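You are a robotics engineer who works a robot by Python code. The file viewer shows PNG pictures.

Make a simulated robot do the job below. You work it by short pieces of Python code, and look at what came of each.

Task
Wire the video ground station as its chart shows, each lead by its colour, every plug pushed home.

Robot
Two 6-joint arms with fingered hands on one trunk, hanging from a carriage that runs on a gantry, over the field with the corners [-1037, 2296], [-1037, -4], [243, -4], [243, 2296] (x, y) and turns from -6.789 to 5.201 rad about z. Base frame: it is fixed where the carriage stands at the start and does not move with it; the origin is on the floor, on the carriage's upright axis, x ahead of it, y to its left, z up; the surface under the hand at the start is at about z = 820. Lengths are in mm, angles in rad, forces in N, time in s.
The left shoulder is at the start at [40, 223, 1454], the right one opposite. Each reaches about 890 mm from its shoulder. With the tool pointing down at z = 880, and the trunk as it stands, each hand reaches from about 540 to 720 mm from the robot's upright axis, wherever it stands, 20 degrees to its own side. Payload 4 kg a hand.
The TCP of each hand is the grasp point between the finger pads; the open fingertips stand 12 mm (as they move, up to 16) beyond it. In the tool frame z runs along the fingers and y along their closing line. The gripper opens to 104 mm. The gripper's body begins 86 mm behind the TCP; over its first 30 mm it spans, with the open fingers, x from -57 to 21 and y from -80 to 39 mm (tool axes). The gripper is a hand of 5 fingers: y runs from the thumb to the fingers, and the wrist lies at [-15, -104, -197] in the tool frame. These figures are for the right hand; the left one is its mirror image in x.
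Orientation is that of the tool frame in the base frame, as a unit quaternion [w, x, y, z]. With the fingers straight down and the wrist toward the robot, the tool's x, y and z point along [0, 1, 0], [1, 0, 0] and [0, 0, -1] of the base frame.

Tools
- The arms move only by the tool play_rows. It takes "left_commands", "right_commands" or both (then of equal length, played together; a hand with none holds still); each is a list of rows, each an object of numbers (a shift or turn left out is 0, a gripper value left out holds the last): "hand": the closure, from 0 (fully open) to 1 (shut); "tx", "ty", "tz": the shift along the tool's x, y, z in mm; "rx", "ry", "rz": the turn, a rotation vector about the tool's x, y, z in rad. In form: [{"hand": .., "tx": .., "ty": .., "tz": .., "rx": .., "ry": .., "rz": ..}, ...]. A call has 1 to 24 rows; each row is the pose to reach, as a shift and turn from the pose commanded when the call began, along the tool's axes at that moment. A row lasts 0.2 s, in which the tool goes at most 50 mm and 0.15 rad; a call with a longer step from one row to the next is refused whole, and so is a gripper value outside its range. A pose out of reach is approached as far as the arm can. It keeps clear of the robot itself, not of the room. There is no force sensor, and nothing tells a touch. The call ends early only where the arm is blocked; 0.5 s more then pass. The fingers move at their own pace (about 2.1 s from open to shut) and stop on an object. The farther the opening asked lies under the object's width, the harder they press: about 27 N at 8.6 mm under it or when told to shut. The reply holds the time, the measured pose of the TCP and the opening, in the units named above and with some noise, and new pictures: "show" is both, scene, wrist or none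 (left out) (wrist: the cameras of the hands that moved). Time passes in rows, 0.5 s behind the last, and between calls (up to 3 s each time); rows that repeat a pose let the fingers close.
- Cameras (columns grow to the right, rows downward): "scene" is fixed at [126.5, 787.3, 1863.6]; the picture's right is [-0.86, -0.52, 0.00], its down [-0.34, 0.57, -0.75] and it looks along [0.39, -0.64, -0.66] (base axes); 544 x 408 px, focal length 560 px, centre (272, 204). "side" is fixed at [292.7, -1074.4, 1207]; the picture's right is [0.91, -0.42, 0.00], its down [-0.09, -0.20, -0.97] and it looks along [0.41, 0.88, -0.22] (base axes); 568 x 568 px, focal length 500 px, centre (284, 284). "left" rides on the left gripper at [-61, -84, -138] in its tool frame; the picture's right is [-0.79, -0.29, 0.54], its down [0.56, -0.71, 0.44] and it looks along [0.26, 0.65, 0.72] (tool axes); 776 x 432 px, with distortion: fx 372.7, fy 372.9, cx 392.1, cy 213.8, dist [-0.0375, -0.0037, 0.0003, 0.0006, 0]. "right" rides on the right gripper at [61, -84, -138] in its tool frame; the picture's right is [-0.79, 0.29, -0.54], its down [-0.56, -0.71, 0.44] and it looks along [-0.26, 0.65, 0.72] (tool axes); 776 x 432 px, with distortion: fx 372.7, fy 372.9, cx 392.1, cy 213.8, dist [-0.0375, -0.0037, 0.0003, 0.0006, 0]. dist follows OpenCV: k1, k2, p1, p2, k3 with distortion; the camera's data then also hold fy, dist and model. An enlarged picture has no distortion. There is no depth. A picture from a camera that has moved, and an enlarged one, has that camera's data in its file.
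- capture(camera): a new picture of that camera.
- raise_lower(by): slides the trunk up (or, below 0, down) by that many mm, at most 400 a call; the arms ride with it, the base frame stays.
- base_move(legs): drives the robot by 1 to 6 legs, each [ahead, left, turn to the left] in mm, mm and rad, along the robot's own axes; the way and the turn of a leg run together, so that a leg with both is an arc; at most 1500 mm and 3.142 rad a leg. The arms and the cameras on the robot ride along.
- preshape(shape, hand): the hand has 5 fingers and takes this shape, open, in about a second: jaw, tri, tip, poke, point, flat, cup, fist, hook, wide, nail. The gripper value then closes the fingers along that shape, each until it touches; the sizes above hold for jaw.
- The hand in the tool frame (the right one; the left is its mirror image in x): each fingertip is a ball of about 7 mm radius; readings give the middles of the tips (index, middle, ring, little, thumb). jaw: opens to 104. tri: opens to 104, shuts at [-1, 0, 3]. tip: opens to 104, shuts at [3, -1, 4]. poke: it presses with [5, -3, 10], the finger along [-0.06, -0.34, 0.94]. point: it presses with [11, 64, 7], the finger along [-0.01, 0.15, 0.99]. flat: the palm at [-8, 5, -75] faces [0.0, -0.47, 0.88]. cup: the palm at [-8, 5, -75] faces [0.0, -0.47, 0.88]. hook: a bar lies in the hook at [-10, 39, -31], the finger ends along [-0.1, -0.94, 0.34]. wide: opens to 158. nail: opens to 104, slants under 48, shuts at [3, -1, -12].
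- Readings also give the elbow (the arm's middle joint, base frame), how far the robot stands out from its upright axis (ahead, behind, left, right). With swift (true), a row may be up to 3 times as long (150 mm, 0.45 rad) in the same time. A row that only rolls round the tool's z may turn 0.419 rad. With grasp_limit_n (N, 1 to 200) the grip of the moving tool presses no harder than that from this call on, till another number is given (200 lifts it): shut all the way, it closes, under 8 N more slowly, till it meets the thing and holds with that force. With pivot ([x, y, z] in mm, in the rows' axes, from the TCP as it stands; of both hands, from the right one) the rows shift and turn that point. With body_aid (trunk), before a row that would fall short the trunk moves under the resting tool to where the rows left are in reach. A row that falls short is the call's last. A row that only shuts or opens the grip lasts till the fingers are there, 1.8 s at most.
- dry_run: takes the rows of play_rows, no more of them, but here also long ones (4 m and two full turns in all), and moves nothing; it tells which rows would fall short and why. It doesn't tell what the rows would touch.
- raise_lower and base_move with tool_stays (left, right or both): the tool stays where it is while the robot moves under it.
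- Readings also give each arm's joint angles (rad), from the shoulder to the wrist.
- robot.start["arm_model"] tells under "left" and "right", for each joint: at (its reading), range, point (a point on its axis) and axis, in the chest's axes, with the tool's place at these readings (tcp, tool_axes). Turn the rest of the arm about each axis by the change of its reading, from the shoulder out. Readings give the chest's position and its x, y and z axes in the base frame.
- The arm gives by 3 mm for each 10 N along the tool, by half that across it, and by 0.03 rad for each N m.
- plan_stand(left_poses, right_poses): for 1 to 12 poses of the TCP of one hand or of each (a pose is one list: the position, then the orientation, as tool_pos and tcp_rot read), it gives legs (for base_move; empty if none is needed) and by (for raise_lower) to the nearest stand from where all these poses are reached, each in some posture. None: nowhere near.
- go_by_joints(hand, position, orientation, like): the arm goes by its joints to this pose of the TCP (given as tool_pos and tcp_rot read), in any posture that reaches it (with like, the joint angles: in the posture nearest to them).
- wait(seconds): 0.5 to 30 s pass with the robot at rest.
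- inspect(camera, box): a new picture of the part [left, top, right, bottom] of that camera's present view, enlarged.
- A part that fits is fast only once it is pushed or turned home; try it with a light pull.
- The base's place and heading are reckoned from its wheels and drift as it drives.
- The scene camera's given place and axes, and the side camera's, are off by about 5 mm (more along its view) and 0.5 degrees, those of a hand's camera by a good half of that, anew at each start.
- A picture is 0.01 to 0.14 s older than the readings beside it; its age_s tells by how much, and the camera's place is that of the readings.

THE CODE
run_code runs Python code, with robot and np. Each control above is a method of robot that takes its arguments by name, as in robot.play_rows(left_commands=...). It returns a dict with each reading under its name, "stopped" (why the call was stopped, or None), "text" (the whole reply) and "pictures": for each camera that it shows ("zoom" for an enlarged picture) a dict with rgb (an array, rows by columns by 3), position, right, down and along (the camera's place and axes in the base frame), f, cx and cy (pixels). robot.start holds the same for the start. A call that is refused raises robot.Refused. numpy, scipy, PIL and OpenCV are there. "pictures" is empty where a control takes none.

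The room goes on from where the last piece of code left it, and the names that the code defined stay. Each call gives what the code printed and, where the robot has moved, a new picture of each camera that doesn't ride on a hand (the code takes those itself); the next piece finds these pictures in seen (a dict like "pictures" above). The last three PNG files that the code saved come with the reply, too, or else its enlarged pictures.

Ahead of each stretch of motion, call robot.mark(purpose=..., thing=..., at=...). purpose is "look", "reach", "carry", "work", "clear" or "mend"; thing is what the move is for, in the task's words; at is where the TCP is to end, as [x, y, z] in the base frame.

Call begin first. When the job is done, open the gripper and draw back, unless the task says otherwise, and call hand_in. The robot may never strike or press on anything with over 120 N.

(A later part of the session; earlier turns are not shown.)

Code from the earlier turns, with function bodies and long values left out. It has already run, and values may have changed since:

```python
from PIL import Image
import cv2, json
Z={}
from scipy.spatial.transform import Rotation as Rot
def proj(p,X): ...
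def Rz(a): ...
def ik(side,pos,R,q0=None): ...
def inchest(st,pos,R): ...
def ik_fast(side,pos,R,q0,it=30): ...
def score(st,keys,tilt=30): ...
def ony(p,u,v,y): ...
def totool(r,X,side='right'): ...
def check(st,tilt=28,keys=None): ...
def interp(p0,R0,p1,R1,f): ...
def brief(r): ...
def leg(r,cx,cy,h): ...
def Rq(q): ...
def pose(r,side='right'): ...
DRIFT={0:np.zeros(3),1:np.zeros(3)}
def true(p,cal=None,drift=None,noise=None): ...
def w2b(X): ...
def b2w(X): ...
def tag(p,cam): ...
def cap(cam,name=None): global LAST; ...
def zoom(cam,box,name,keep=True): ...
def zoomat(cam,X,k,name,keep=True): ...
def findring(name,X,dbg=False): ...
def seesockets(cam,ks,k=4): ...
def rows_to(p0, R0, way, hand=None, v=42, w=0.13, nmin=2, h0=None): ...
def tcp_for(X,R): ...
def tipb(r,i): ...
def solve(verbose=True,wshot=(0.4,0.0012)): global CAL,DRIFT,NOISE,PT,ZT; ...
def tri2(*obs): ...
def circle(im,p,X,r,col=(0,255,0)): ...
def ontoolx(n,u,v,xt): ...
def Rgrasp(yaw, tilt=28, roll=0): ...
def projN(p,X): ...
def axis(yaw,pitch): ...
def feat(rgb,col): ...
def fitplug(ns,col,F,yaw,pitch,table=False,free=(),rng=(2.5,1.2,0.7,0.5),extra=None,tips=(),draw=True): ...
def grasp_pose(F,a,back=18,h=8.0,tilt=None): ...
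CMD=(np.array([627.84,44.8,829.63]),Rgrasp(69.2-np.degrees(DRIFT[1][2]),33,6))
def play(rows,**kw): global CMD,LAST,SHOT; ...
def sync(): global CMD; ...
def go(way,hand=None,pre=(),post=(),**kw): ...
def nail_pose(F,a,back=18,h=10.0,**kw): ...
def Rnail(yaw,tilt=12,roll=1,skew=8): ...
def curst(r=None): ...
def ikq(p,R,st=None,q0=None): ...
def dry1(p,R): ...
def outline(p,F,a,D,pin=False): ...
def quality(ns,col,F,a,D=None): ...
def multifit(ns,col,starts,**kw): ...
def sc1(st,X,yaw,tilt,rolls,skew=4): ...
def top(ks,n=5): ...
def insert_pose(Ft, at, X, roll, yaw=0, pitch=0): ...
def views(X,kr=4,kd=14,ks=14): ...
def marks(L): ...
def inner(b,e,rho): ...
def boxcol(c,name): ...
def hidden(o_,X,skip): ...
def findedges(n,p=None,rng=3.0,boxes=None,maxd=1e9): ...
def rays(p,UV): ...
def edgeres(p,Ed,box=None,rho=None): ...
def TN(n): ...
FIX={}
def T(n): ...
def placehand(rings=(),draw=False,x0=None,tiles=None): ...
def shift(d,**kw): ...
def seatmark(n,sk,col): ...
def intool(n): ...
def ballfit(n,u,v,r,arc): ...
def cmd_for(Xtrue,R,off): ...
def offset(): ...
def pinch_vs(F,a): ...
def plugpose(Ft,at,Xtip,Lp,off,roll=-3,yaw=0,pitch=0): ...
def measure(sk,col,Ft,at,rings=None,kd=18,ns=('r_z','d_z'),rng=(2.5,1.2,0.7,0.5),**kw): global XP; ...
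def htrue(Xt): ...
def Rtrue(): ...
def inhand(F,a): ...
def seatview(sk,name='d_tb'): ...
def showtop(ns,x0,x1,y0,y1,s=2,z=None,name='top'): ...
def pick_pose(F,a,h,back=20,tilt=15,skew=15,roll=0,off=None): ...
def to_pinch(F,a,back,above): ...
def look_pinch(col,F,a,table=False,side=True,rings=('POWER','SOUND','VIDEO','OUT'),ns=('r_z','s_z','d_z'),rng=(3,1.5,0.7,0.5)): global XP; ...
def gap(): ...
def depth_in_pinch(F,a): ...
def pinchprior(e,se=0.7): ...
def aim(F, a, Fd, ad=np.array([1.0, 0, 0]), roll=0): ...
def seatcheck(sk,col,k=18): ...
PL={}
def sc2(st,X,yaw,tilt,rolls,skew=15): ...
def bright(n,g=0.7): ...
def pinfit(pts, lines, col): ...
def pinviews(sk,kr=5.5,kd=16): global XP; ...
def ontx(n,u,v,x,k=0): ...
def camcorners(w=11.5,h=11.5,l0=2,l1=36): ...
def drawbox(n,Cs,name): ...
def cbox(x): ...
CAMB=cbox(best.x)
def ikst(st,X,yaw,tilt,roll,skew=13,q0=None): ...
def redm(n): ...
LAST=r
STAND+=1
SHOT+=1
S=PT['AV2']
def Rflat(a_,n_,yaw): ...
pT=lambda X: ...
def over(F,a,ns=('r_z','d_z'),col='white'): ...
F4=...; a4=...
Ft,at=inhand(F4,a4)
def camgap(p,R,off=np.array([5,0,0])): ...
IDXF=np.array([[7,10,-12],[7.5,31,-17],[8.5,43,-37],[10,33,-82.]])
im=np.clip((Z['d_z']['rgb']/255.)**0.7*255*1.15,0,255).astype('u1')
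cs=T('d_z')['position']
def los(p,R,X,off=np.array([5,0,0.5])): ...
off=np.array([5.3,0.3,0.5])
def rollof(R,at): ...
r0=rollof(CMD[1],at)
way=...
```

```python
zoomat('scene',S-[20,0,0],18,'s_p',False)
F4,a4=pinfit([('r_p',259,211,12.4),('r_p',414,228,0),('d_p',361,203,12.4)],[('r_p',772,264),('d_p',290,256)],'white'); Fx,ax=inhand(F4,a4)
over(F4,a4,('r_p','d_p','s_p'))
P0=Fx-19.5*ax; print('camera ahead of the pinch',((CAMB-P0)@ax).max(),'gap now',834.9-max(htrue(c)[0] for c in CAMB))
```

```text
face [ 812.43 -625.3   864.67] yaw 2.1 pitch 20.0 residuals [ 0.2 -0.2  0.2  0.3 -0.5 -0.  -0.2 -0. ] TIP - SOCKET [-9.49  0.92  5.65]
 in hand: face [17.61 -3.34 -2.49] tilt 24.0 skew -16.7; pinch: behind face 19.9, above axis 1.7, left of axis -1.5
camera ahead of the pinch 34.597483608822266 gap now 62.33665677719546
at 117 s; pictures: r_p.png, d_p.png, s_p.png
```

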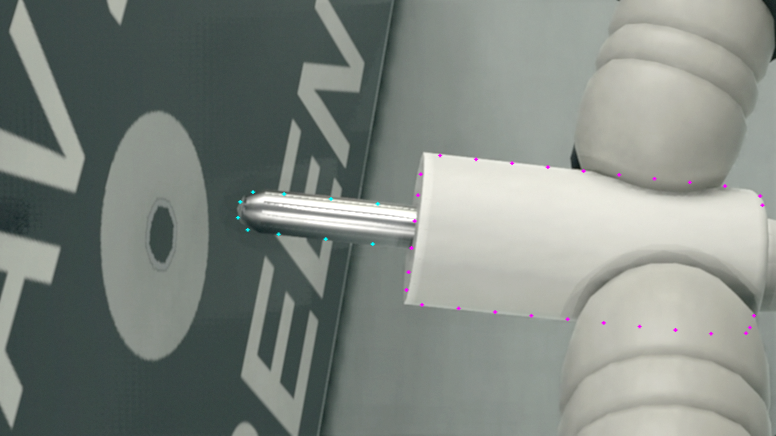

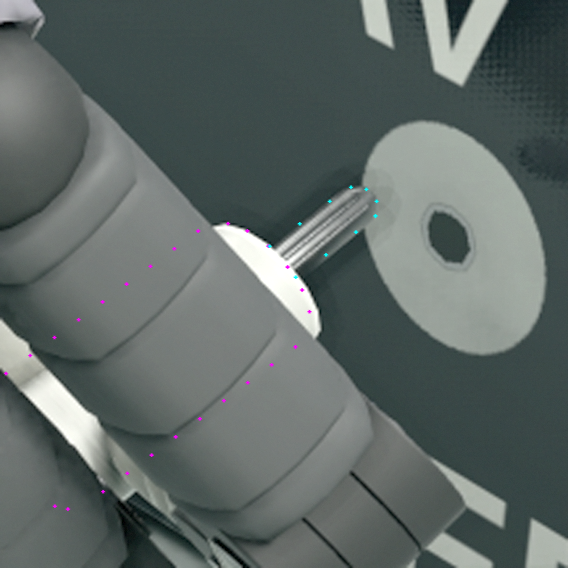

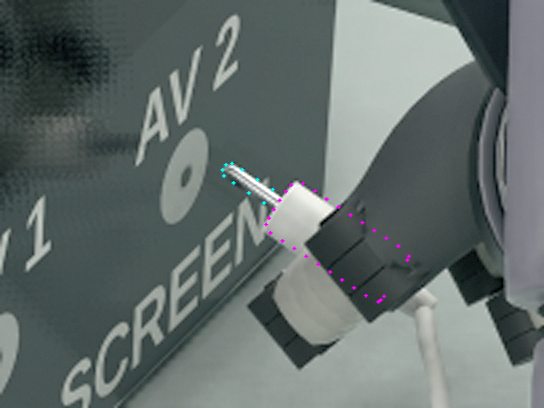

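```python
Ft,at=Fx,ax
ad=axis(0,np.radians(13.5))
p1,R1=aim(F4,a4,S-[2.2,0,0.6]-14*ad,ad)
print(p1-CMD[0],'cam gap',camgap(p1,R1),'at the end',camgap(p1+[30,0,9],R1),ikq(p1+[30,0,9],R1))
r=go([(p1,R1)],hand=1.0,v=5,w=0.045,nmin=3,grasp_limit_n=20)
pinviews('AV2'); zoomat('scene',S-[14,0,0],24,'s_p',False); over(htrue(Ft),Rtrue()@at,('s_p',))
```

```text
[ 5.29  0.06 -3.35] cam gap 36.37105002944406 at the end 6.371053859277481 (array([ 0.13,  0.68,  0.  ,  0.94, -0.12, -0.87,  2.37]), np.float64(2.1291124709756187e-05), np.float64(0.6290605232389943), array([ 105.77, -438.88, -261.51]))
3 rows
t 118.4 stopped None pos [801.7, -624.8, 846.3] rot [-0.013, 0.937, -0.134, 0.324] open 4.6 
 tips [6.6, 7.3, -12.5] [-0.3, -12.9, -12.8] q [-0.003, 0.705, 0.0, 1.049, -0.098, -0.88, 2.452] base [225.7, -5.0, 0.254] chest [228.9, -5.1, 1361.0]
 measured - commanded [-0.05  1.28 -0.32] [-0.14 -0.41  0.18]
hand view off by [ 3.29 -0.88  1.72] [-0.07 -0.    0.02] at TCP [ 3.33 -1.07  1.81] +- [0.58 0.76 1.67] rings [('AV2', [-0.1, -0.0])]
   {'blackx0y0': (15, -0.0)}
r_p ring [203.7 217.2] expected ball [253.2 222.3] face [409.2 238.5] boot end [872.5 286.6]
d_p ring [451.4 236.4] expected ball [408.8 235.8] face [304.5 294.6] boot end [-23.4 479.4]
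expected tip - socket [-2.78  0.8   1.03] axis [0.97 0.   0.23]
at 118 s; pictures: scene, side, r_p.png, d_p.png, s_p.png
```

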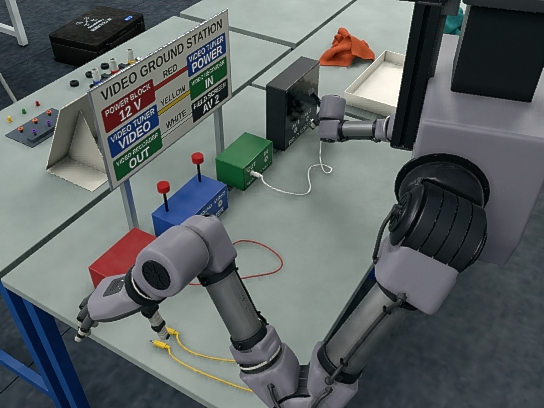

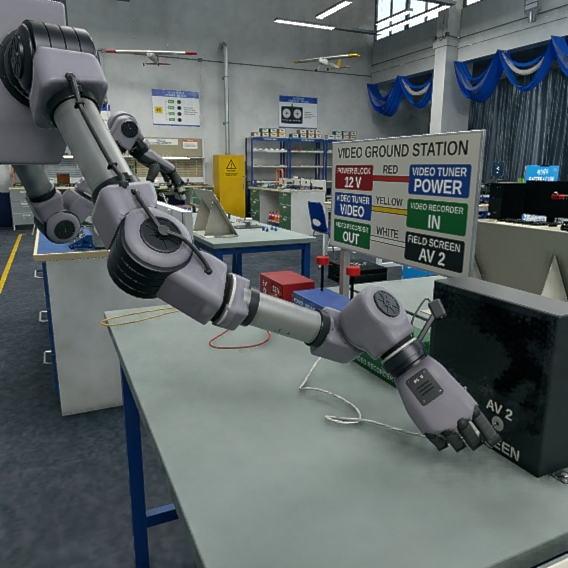

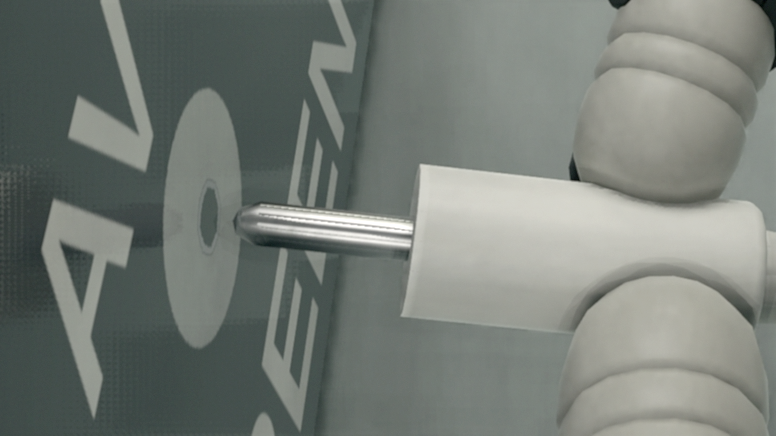

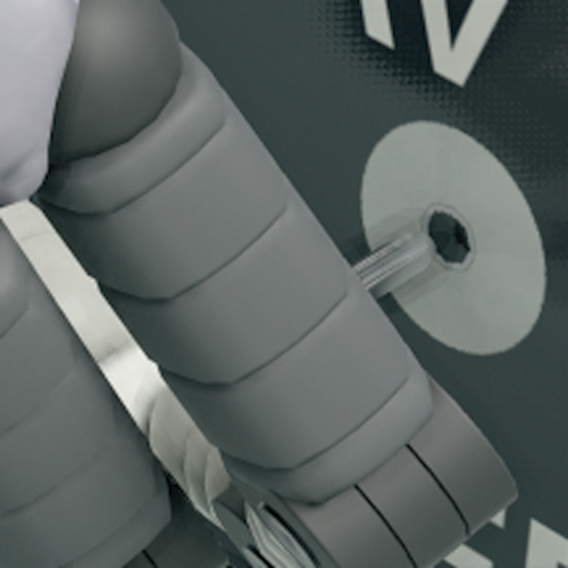

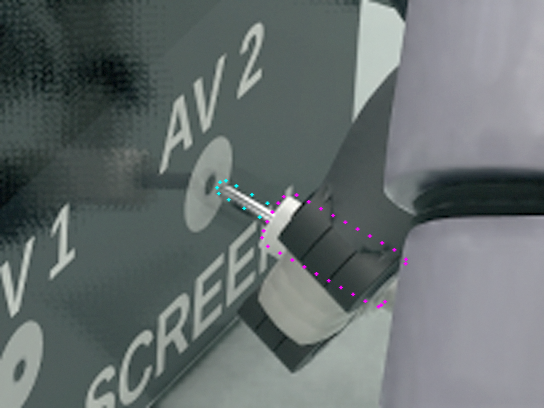

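```python
im=Z['d_p']['rgb'][170:330,330:510].astype('f4'); im=np.clip((im-np.percentile(im,1))/(np.percentile(im,99.5)-np.percentile(im,1))*255,0,255).astype('u1')
Image.fromarray(cv2.resize(im,None,fx=4.5,fy=4.5,interpolation=cv2.INTER_CUBIC)).save('d_e.png')
F4,a4=pinfit([('r_p',254,223,12.4),('r_p',409,240,0),('d_p',416,249,12.4)],[('r_p',770,276),('d_p',367,281)],'white'); Fx,ax=inhand(F4,a4)
over(F4,a4,('r_p','d_p'))
```

```text
face [ 819.15 -625.72  859.86] yaw 1.4 pitch 16.2 residuals [ 0.  -0.2  0.1  0.3 -0.2 -0.  -0.2 -0. ] TIP - SOCKET [-2.47  0.36 -0.05]
 in hand: face [17.14 -2.52 -0.79] tilt 21.2 skew -18.0; pinch: behind face 19.8, above axis 4.4, left of axis -0.3
at 118 s; pictures: d_e.png, r_p.png, d_p.png
```

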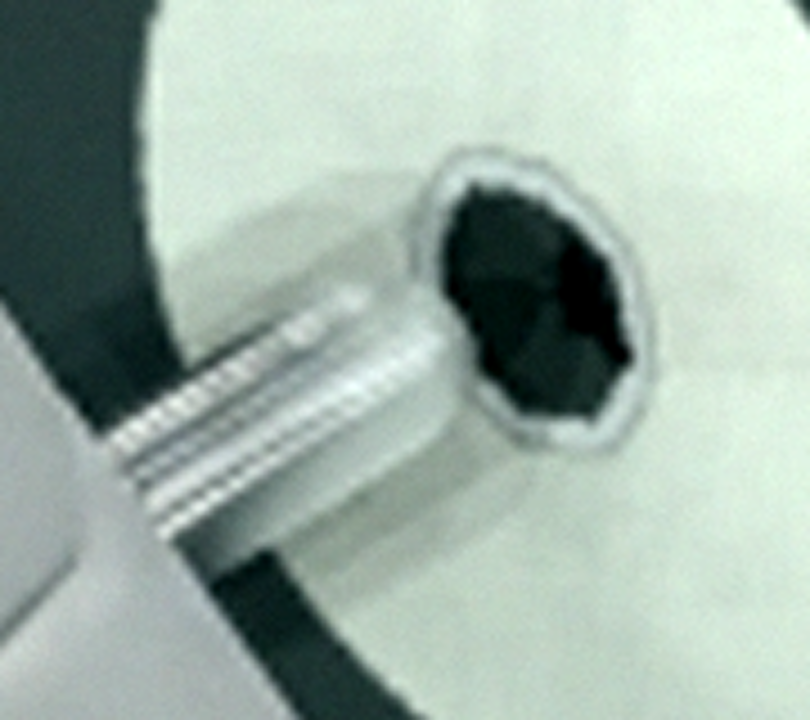

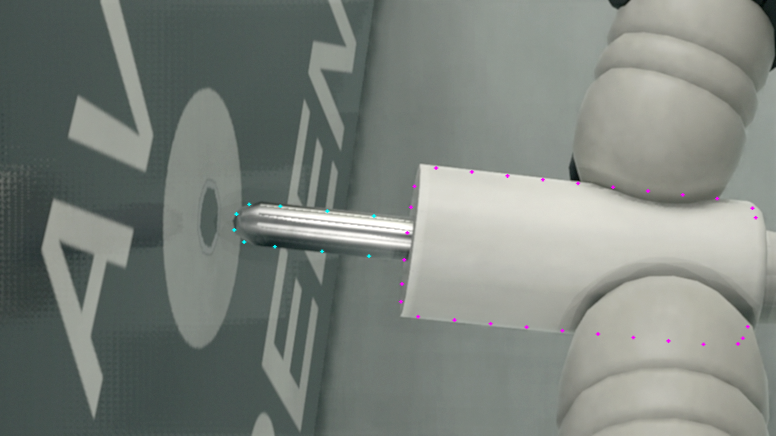

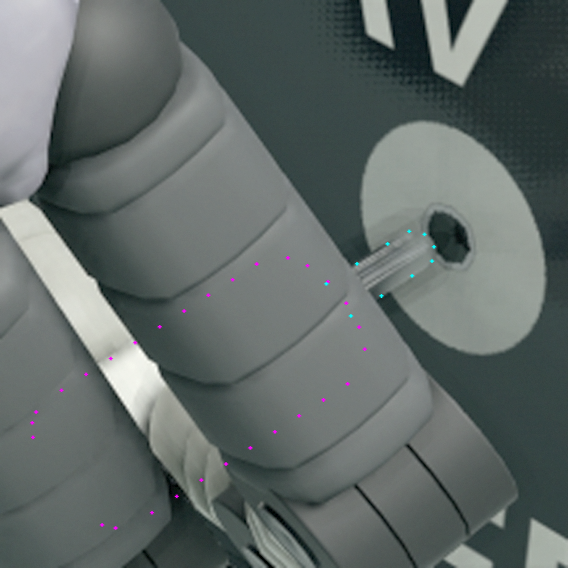

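```python
robot.mark(purpose='work',thing='white plug pushed home in FIELD SCREEN AV 2',at=[float(v) for v in CMD[0]+[22,0,9]])
def path(ds,rots=None,piv=None,**kw):
    p0,R0=CMD; rows=[]
    for i,d in enumerate(ds):
        R=R0 if rots is None else Rot.from_rotvec(np.radians(rots[i])).as_matrix()@R0
        p=p0+Rz(-DRIFT[STAND][2])@np.array(d,float)+(0 if rots is None else (R0-R)@piv)
        rows.append({**dict(zip(['tx','ty','tz','rx','ry','rz'],map(float,np.r_[R0.T@(p-p0),Rot.from_matrix(R0.T@R).as_rotvec()]))),'hand':1.0})
    t=robot.dry_run(right_commands=rows)['text']
    if 'every row is in reach' not in t: print('NOT PLAYED',t); return None
    return play(rows,**kw)
C0=(CMD[0].copy(),CMD[1].copy())
r=path([(2.2,-.35,-.2),(4.4,-.35,.1),(5.6,-.3,1.3),(6.5,-.2,3.4),(7.3,-.1,5.6),(8.2,0,7.6),(9.3,.1,9.2),(11,.3,10)],grasp_limit_n=20)
pinviews('AV2'); zoomat('scene',S-[14,0,0],24,'s_p',False); bright('s_p')
```

```text
t 120.3 stopped None pos [810.9, -626.9, 854.8] rot [-0.013, 0.937, -0.137, 0.321] open 3.6 
 tips [6.9, 7.7, -11.5] [-2.0, -10.9, -13.0] q [0.028, 0.709, 0.0, 1.045, -0.086, -0.899, 2.424] base [225.7, -5.0, 0.254] chest [229.4, -3.0, 1360.8]
 measured - commanded [-1.85 -1.13 -1.82] [ 0.02 -0.09 -0.14]
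hand view off by [ 2.79  0.83 -0.  ] [ 0.   -0.02  0.07] at TCP [ 2.92  0.87 -0.  ] +- [0.96 2.98 3.02] rings []
   {'blackx0y0': (13, 0.0)}
r_p ring [316.9 203. ] expected ball [247.8 189.2] face [403.6 205.4] boot end [866.6 253.4]
d_p ring [451.4 236.4] expected ball [471.1 146. ] face [367.6 203.7] boot end [ 42.5 384.9]
expected tip - socket [5.4  2.19 7.2 ] axis [0.97 0.   0.23]
at 120 s; pictures: scene, side, r_p.png, d_p.png, s_p.png
```

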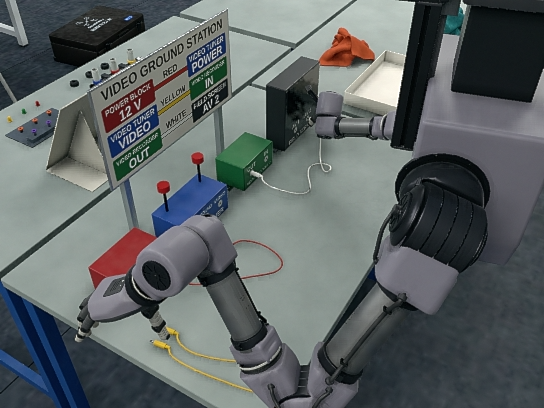

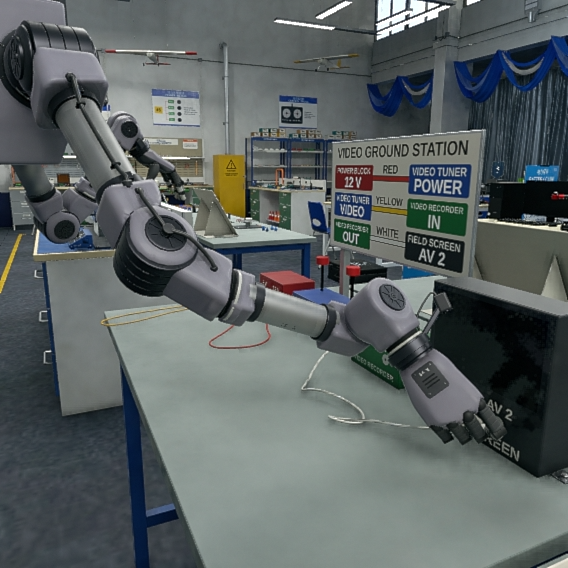

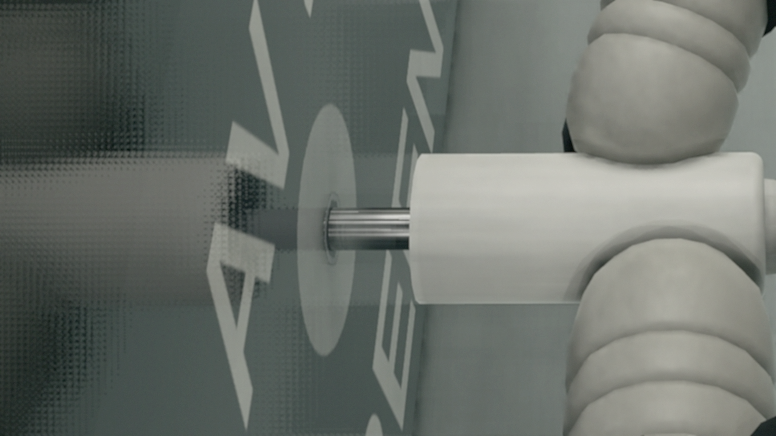

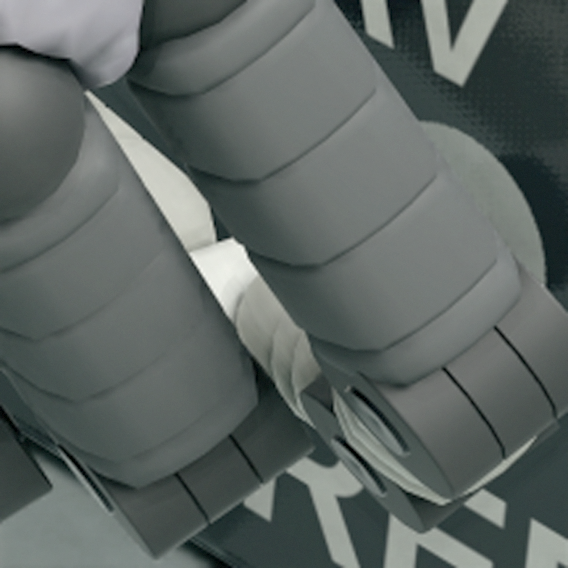

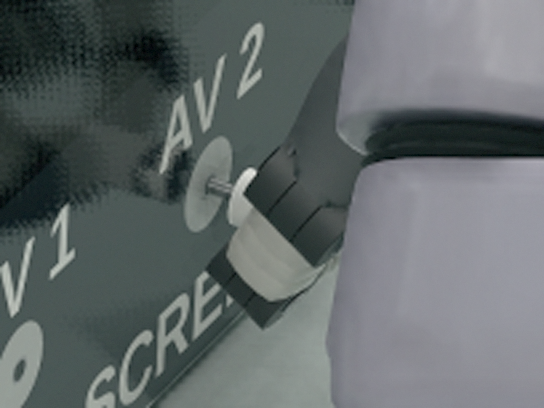

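```python
ex=np.array([1.,0,0])
over(S-[7,0,0],ex,('d_p','s_p'))
print('gap',834.9-max(htrue(c)[0] for c in CAMB),'commanded gap',camgap(*CMD,np.array([3.3,0,0])))
Cc=htrue([65,-86,-145]); zoomat('side',Cc,8,'d_c',False); drawbox('d_c',CAMB,'d_c')
```

```text
gap 29.07322294087112 commanded gap 27.071050029444336
at 120 s; pictures: d_p.png, s_p.png, d_c.png
```

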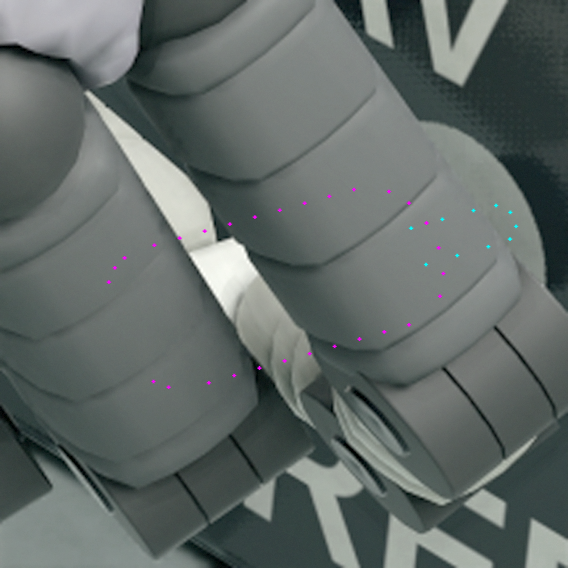

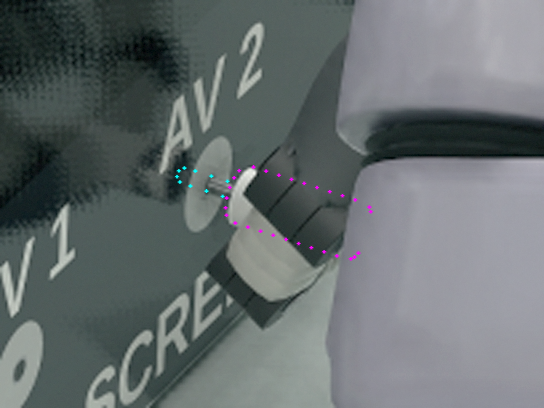

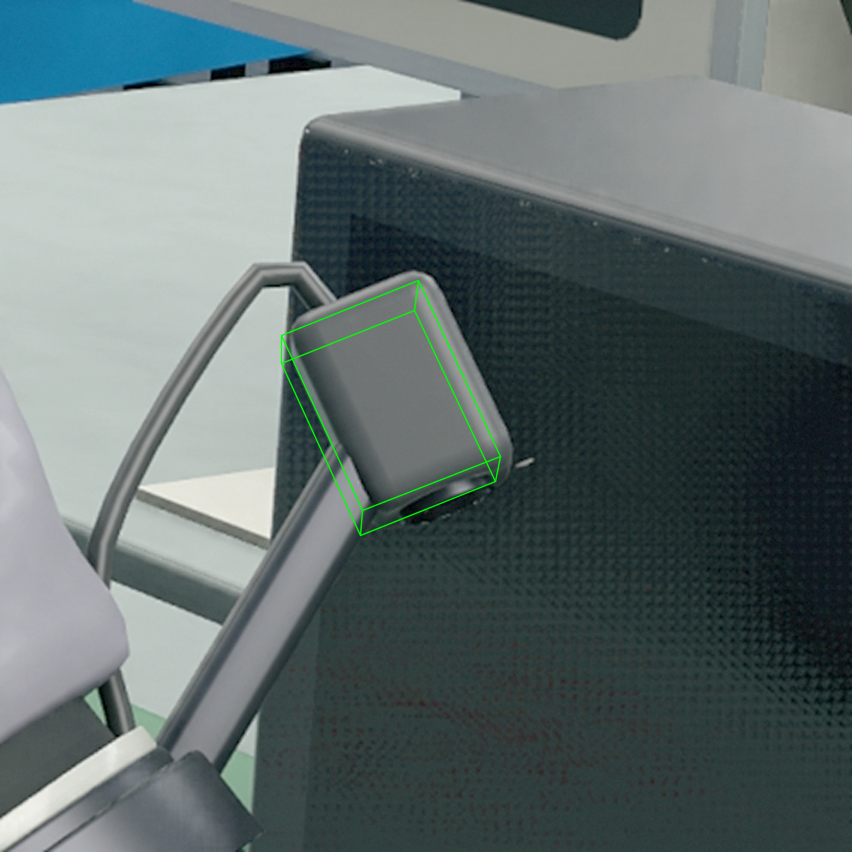

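```python
r=path([(1.6,0,1.0),(4,.1,1.5),(6.5,.2,1.8),(9,.3,2.0),(11.5,.4,2.1)],grasp_limit_n=20)
pinviews('AV2'); zoomat('scene',S-[14,0,0],24,'s_p',False); over(S,ex,('d_p','s_p'))
print('gap',834.9-max(htrue(c)[0] for c in CAMB))
```

```text
t 121.7 stopped None pos [819.4, -626.5, 857.1] rot [-0.011, 0.937, -0.137, 0.32] open 3.9 
 tips [6.9, 7.7, -11.5] [-1.8, -10.3, -13.7] q [0.073, 0.698, 0.0, 1.005, -0.096, -0.897, 2.402] base [225.7, -5.0, 0.254] chest [227.4, -4.0, 1361.9]
 measured - commanded [-4.85 -1.13 -1.62] [-0.18  0.05 -0.21]
hand view off by [3.27 0.76 0.  ] [ 0.01 -0.06  0.08] at TCP [3.53 0.82 0.  ] +- [0.83 3.02 3.02] rings []
   {'blackx0y0': (3, 0.02)}
r_p ring [428.7 219.4] expected ball [253.8 191.8] face [409.7 208. ] boot end [872.6 256. ]
d_p ring [451.4 236.4] expected ball [549.3 114.4] face [446.4 171.1] boot end [123.2 349.2]
expected tip - socket [14.11  1.64  8.59] axis [ 0.97 -0.    0.23]
gap 19.59342243730896
at 122 s; pictures: scene, side, r_p.png, d_p.png, s_p.png
```

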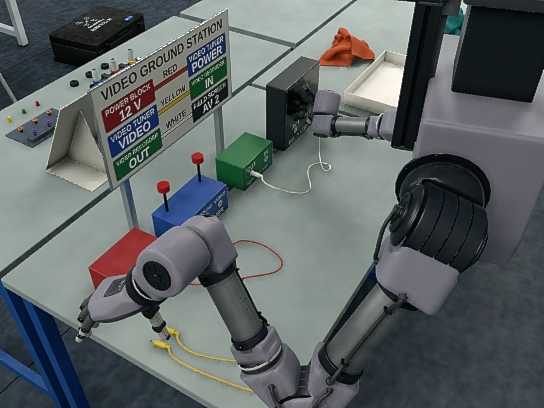

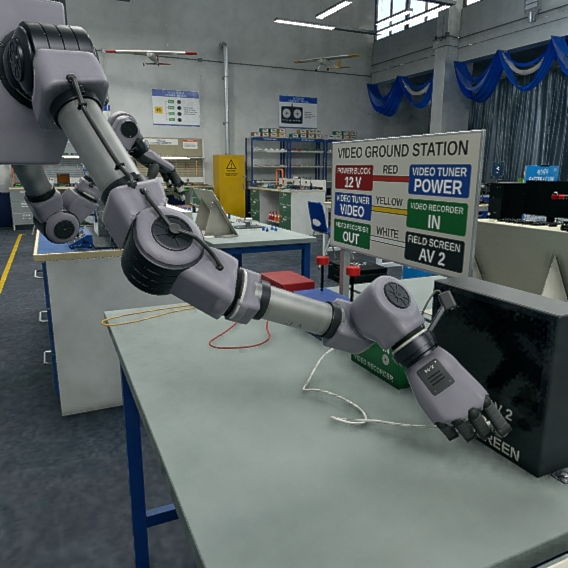

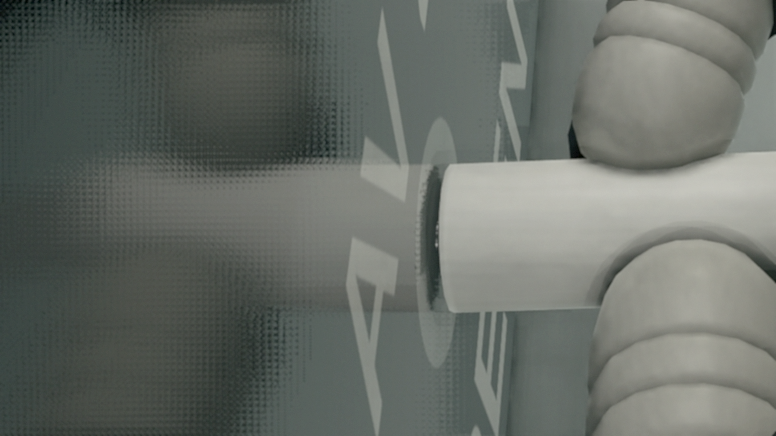

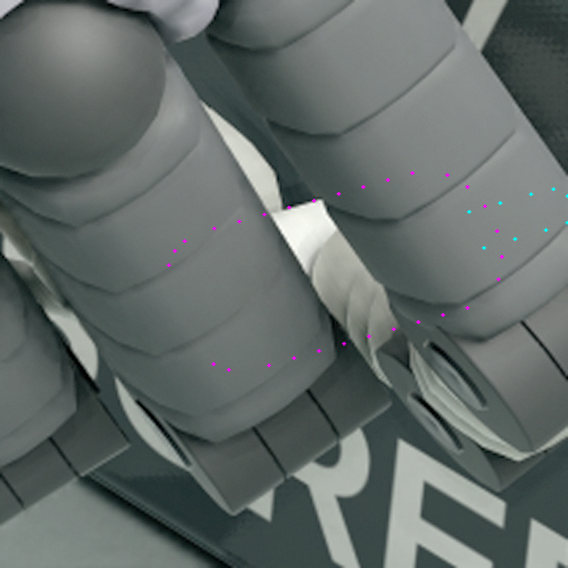

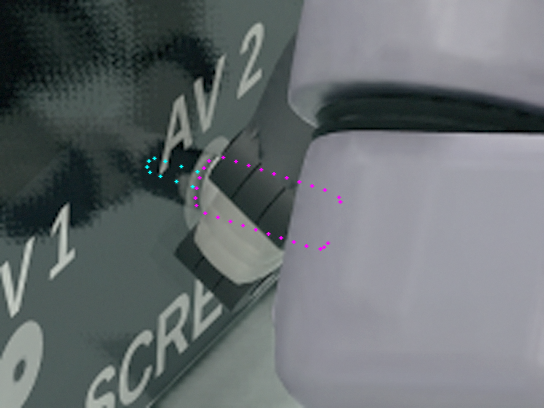

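```python
r=path([(2.2,.1,0.1),(4.2,.2,.2),(5.2,.2,.3)],grasp_limit_n=20)
pinviews('AV2'); print('gap',834.9-max(htrue(c)[0] for c in CAMB))
zoomat('right',S,12,'r_g',False); bright('r_g')
```

```text
t 122.5 stopped None pos [820.3, -625.7, 856.7] rot [-0.011, 0.937, -0.138, 0.32] open 4.8 
 tips [6.4, 7.6, -11.9] [-1.8, -10.3, -13.7] q [0.091, 0.693, 0.0, 0.99, -0.101, -0.894, 2.395] base [225.6, -5.0, 0.254] chest [227.0, -4.1, 1360.4]
 measured - commanded [-9.15 -0.54 -2.32] [-0.14  0.05 -0.32]
hand view off by [4.09 0.91 0.  ] [ 0.02 -0.07  0.1 ] at TCP [4.4  0.98 0.  ] +- [0.81 3.03 3.02] rings []
   {'blackx0y0': (3, 0.01)}
r_p ring [452.  198.5] expected ball [264.2 189.2] face [420.1 205.3] boot end [883.  253.3]
d_p ring [451.4 236.4] expected ball [547.5 117.4] face [444.7 173.8] boot end [121.6 351.2]
expected tip - socket [15.25  2.72  7.52] axis [ 0.97 -0.    0.23]
gap 18.374071873704565
at 123 s; pictures: scene, side, r_p.png, d_p.png, r_g.png
```

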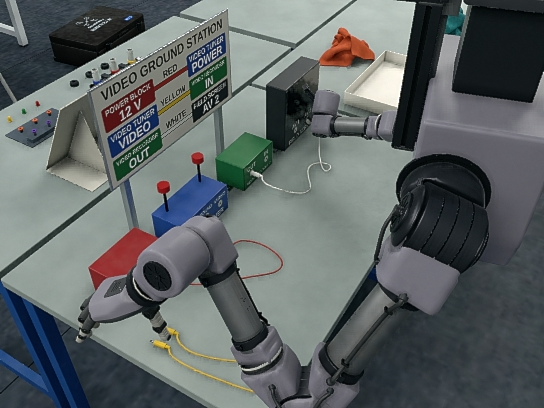

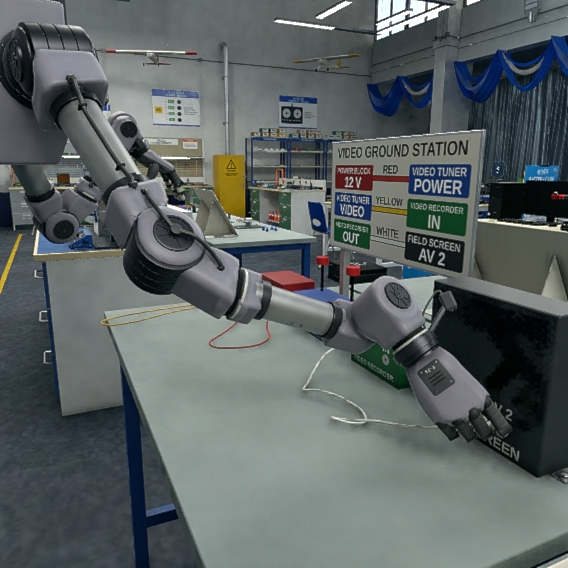

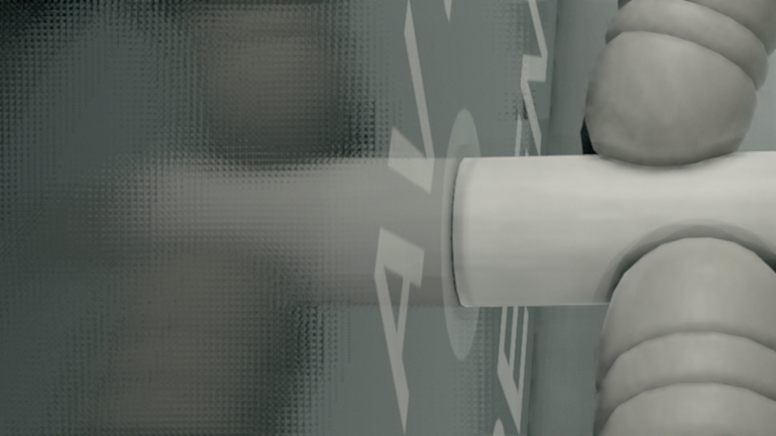

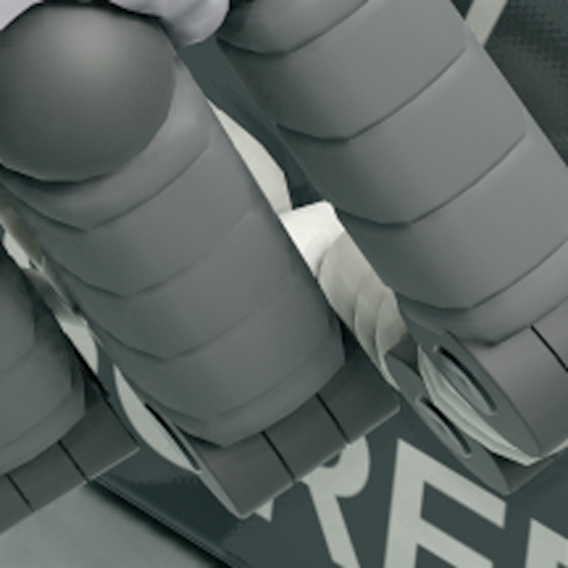

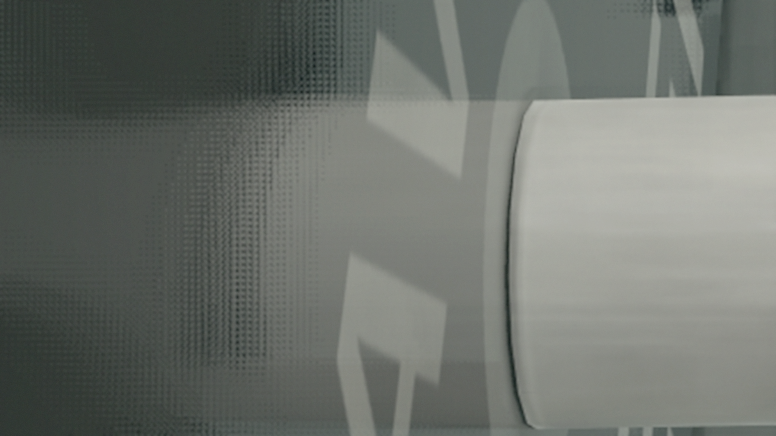

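```python
robot.mark(purpose='work',thing='light pull on the white plug in AV 2',at=[float(v) for v in CMD[0]+[-13,-0.8,-1.8]])
r=path([(-4.5,-.3,-.7),(-9.5,-.6,-1.4),(-13,-.8,-1.8)],grasp_limit_n=20)
zoomat('right',S,5,'r_g',False); bright('r_g')
```

```text
t 123.4 stopped None pos [818.9, -625.0, 856.0] rot [-0.013, 0.937, -0.135, 0.323] open 3.4 
 tips [6.9, 7.5, -11.6] [-0.3, -10.4, -13.3] q [0.054, 0.702, 0.0, 1.023, -0.096, -0.894, 2.412] base [225.9, -5.0, 0.254] chest [228.7, -3.8, 1361.0]
 measured - commanded [ 2.45  0.97 -1.22] [-0.08 -0.3   0.07]
at 123 s; pictures: scene, side, r_g.png
```

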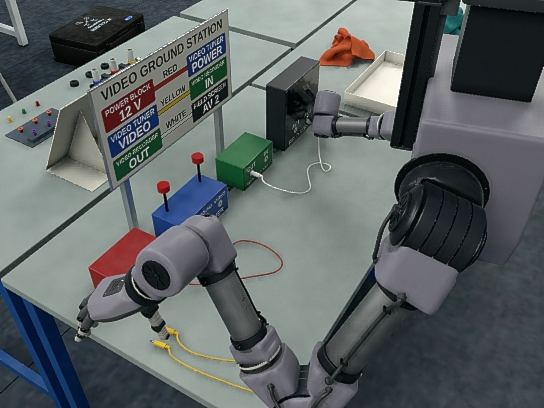

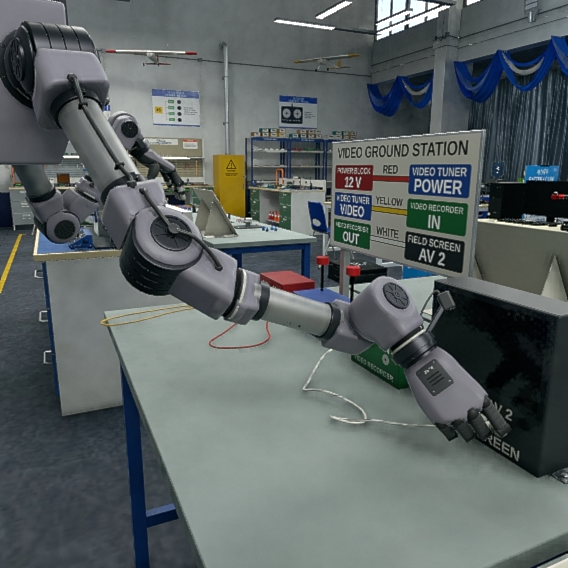

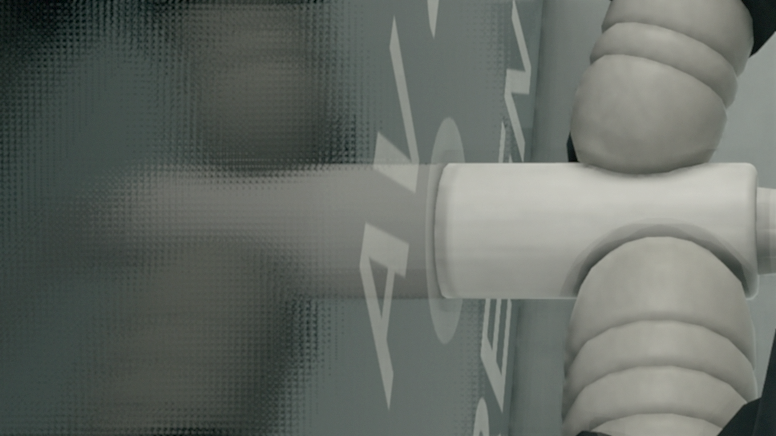

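```python
Q0s=np.array([0.,0.4,0,1.5,-0.3,-1.4,2.3])
def mgn(st,X,yaw,tilt,roll,skew):
    q,e,mg,el=ikst(st,X,yaw,tilt,roll,skew,Q0s); return (mg if e<2e-3 else -e),q
res_=[]
for cx in (60,90,120,150,180):
  for cy in (80,120,160,200,240):
    for h in (0.5,0.6,0.7,0.8,0.9):
        st=(cx,cy,h,1361); v=[]
        for X,yaw,tilt,roll,skew in [((697,290,828),9,21,2,13),((697,290,890),9,21,2,13),((700,251,828),9,21,2,13),((785,-127,867),0,16,-3,17),((785,-365,867),0,16,-3,17),((828,-365,867),0,16,-3,17)]:
            v.append(mgn(st,X,yaw,tilt,roll,skew)[0])
            if v[-1]<0.05: break
        res_.append((min(v),st,np.round(v,2)))
res_.sort(key=lambda t:-t[0])
for t in res_[:10]: print(t)
```

```text
(np.float64(0.24571115952421385), (90, 120, 0.8, 1361), array([0.25, 0.25, 0.32, 0.28, 0.45, 0.59]))
(np.float64(0.20706107063677637), (120, 120, 0.8, 1361), array([0.23, 0.21, 0.28, 0.23, 0.26, 0.54]))
(np.float64(0.20103151807274777), (150, 240, 0.7, 1361), array([0.23, 0.2 , 0.3 , 0.34, 0.58, 0.27]))
(np.float64(0.18677331538461983), (90, 80, 0.9, 1361), array([0.19, 0.22, 0.27, 0.24, 0.2 , 0.5 ]))
(np.float64(0.18023206467205233), (120, 160, 0.8, 1361), array([0.27, 0.18, 0.32, 0.3 , 0.35, 0.65]))
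(np.float64(0.1765367540067579), (90, 120, 0.7, 1361), array([0.18, 0.18, 0.24, 0.3 , 0.62, 0.4 ]))
(np.float64(0.17361267949409664), (90, 120, 0.9, 1361), array([0.27, 0.17, 0.32, 0.24, 0.29, 0.62]))
(np.float64(0.16740587032800147), (120, 160, 0.7, 1361), array([0.19, 0.17, 0.24, 0.28, 0.53, 0.63]))
(np.float64(0.15953529381463408), (150, 200, 0.7, 1361), array([0.19, 0.16, 0.24, 0.3 , 0.44, 0.72]))
(np.float64(0.15820500490525857), (120, 200, 0.8, 1361), array([0.32, 0.16, 0.3 , 0.26, 0.49, 0.26]))
at 123 s; pictures: none, as the robot has not moved
```

```python
NS=(98,132,0.8); st=(*NS,1361)
for X,yaw,tilt,roll,skew in [((697,290,828),9,21,2,13),((697,290,890),9,21,2,13),((700,251,828),9,21,2,13),((700,230,828),60,21,2,13),((785,-127,867),0,16,-3,17),((785,-365,867),0,16,-3,17),((828,-365,867),0,16,-3,17)]:
    m,q=mgn(st,X,yaw,tilt,roll,skew); print(X,round(m,2),q.round(2))
x0,y0,h0=LAST['robot x, y, heading']; dh=NS[2]-h0
def preride(p,R): return Rz(h0)@Rz(-NS[2])@(p-[NS[0],NS[1],0])+[x0,y0,0],Rz(-dh)@R
OFF=np.array([4.5,1,1.5])
pA,RA=pick_pose(*PL['Y1'],90,back=10,tilt=22,skew=13,roll=6); pA=pA+[0,-45,0]
pB,RB=preride(pA,Rz(0.15)@RA); print(pB,ikq(pB,RB),dry1(pB,RB))
L=leg(LAST,*NS); print(L)
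p0,R0=CMD
way=[(p0+[-1.5,0,11],R0),(p0+[-38,10,50],R0),(np.array([735,-450,940.]),interp(p0,R0,pB,RB,0.3)[1]),(pB,RB)]
for i in range(len(way)-1):
    for f in (0,0.5):
        p,R=interp(*way[i],*way[i+1],f); q,e,mg,el=ikq(p,R); print(p.round(0),q.round(2),round(mg,2),round(camgap(p,R)))
```

```text
(697, 290, 828) 0.28 [ 0.54 -0.12  0.    0.76 -0.66 -1.61  2.72]
(697, 290, 890) 0.22 [ 0.51 -0.14  0.    1.01 -0.69 -1.78  2.59]
(700, 251, 828) 0.32 [ 0.44 -0.08  0.    0.94 -0.64 -1.64  2.65]
(700, 230, 828) 0.41 [ 0.08  0.01  0.    1.43 -0.56 -1.23  1.79]
(785, -127, 867) 0.28 [-0.03  0.7   0.    1.33  0.16 -1.73  2.61]
(785, -365, 867) 0.43 [-0.46  1.07  0.    1.07  0.64 -1.17  2.57]
(828, -365, 867) 0.63 [-0.02  0.95  0.    0.66  0.42 -1.14  2.29]
[ 806.33 -221.34  897.48] (array([ 0.33, -0.06,  0.  ,  1.38, -0.62, -1.78,  2.33]), np.float64(1.2814616945187587e-05), np.float64(0.22556770764342615), array([ 180.82, -202.03, -314.72])) every row is in reach
[-42.16516397152107, 185.02795071609896, 0.546]
[ 815. -626.  868.] [ 0.02  0.73  0.    1.09 -0.06 -0.94  2.41] 0.59 23
[ 797. -621.  888.] [-0.11  0.8   0.    1.27  0.   -1.02  2.48] 0.52 41
[ 778. -616.  907.] [-0.25  0.89  0.    1.42  0.07 -1.08  2.57] 0.43 60
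[ 757. -533.  924.] [-0.29  0.82  0.    1.71  0.03 -1.37  2.61] 0.39 74
[ 735. -450.  940.] [-0.22  0.62  0.    1.9  -0.11 -1.64  2.5 ] 0.37 88
[ 771. -336.  919.] [ 0.1   0.19  0.    1.7  -0.45 -1.76  2.28] 0.25 33
at 123 s; pictures: scene, side
```

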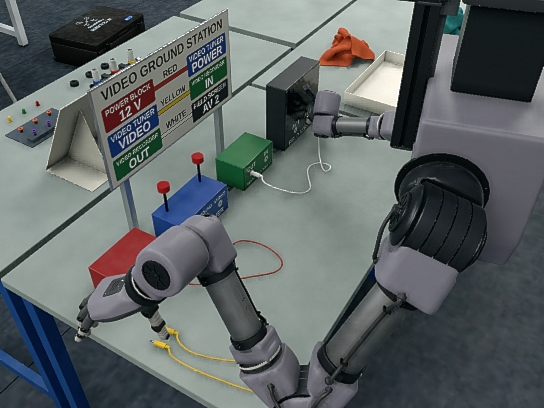

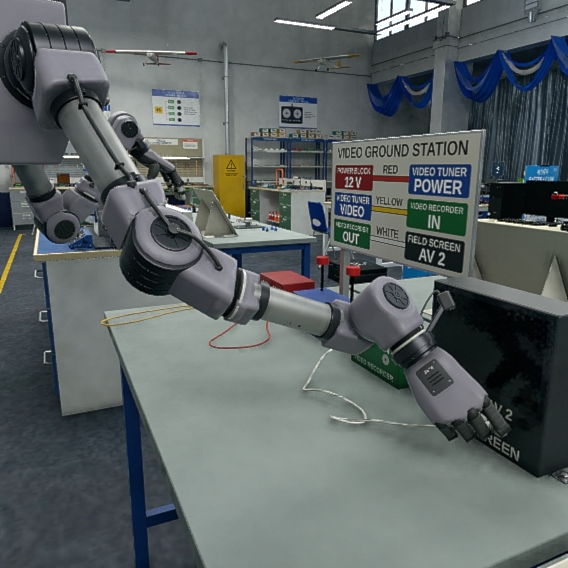

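```python
robot.mark(purpose='clear',thing='white plug in AV 2',at=[745.,-290.,935.])
pB,RB=np.array([745,-290,935.]),Rnail(-12,28,4,13); print(ikq(pB,RB))
way=[(p0+[0,0,11],R0),(p0+[-34,10,50],R0),(np.array([748,-480,935.]),interp(p0,R0,pB,RB,0.35)[1]),(pB,RB)]
r=go(way,hand=0.79,pre=[{'hand':0.79}],v=42)
seatcheck('AV2','white',k=16)
```

```text
(array([ 0.09,  0.04,  0.  ,  1.78, -0.61, -1.83,  2.25]), np.float64(4.624597368054486e-05), np.float64(0.18011654695433177), array([ 100.19, -237.91, -339.81]))
13 rows
t 127.5 stopped None pos [745.1, -289.0, 934.6] rot [-0.035, 0.945, -0.216, 0.243] open 22.6 
 tips [6.6, 17.1, -11.3] [0.9, -19.1, -13.0] q [0.082, 0.037, 0.0, 1.787, -0.62, -1.822, 2.255] base [225.7, -5.0, 0.254] chest [228.7, -3.7, 1361.1]
 measured - commanded [ 0.1  1.  -0.4] [-0.2  -0.15  0.2 ]
at 128 s; pictures: scene, side, seat_AV2.png
```

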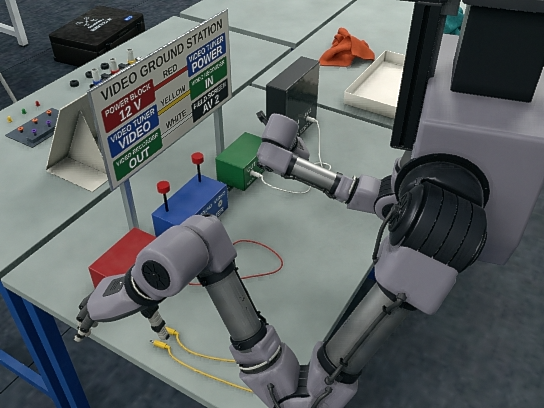

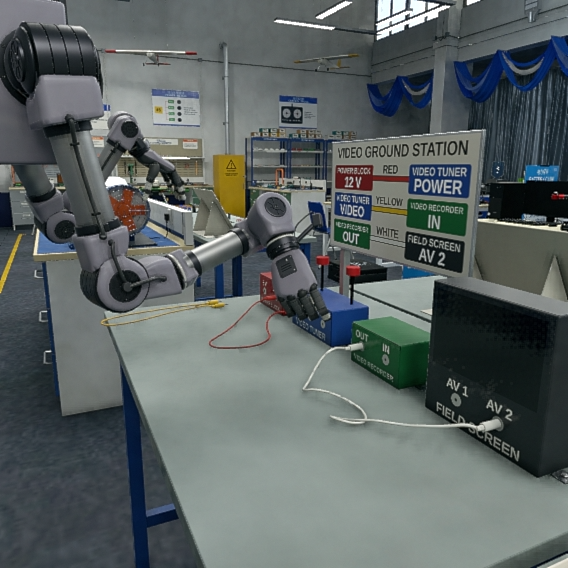

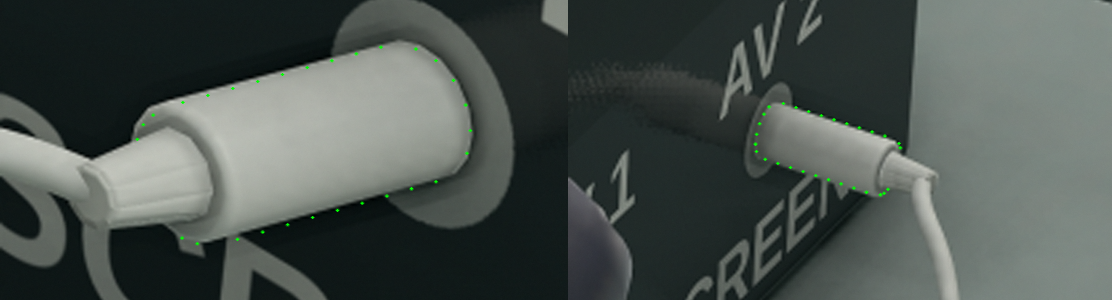

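```python
robot.mark(purpose='reach',thing='yellow lead, first plug',at=[693.,290.,817.])
L=leg(LAST,*NS); r=robot.base_move(legs=[L]); LAST=r; sync(); STAND+=1; DRIFT[STAND]=DRIFT[STAND-1].copy(); SHOT+=1; brief(r)
cap('right','r')
placehand(x0=np.array([3,0.3,1,0,0,0]),rings=['5V']); XP=FIX[('r',SHOT)].copy(); print(offset())
for k in ('Y1','Y2'):
    F,a=PL[k]; zoomat('scene',F-12*a,12,'s_z',False); zoomat('side',F-12*a,16,'d_z',False)
    PL[k]=fitplug(['s_z','d_z'],'yellow',F,9,0,table=True,rng=(3,1.5,0.7,0.5))
```

```text
t 129.7 stopped None pos [690.0, 156.9, 933.1] rot [-0.1, 0.968, 0.048, 0.224] open 22.6 
 tips [6.6, 17.1, -11.3] [0.9, -19.1, -13.0] q [0.08, 0.038, 0.0, 1.789, -0.618, -1.82, 2.255] base [98.6, 134.6, 0.803] chest [101.2, 130.6, 1361.0]
hand view off by [ 2.47 -2.14  1.17] [ 0.14 -0.09  0.17] at TCP [ 2.88 -1.67  1.07] +- [0.23 0.26 0.64] rings [('5V', [0.0, -1.7])]
   {'bluex1y1': (18, -0.11), 'redx1z1': (15, 0.01), 'redy0z1': (16, 0.07), 'redx0y0': (19, -0.11), 'redy1z1': (3, 0.01), 'redx0y1': (12, -0.11), 'bluex1z1': (19, 0.0), 'bluex0y0': (5, -1.76)}
[ 2.94 -1.    2.23]
yellow face [717.78 293.34 825.26] yaw 9.2 pitch 0.4 {} tip [731.6  295.59 825.35] used [58, 56] inl 85 sd [0.03 0.05 0.04] [0.15 0.12]
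yellow face [724.12 254.47 825.2 ] yaw 8.2 pitch 0.3 {} tip [737.98 256.46 825.27] used [58, 51] inl 96 sd [0.03 0.04 0.03] [0.15 0.11]
at 130 s; pictures: scene, side, r.png, s_z.png, d_z.png
```

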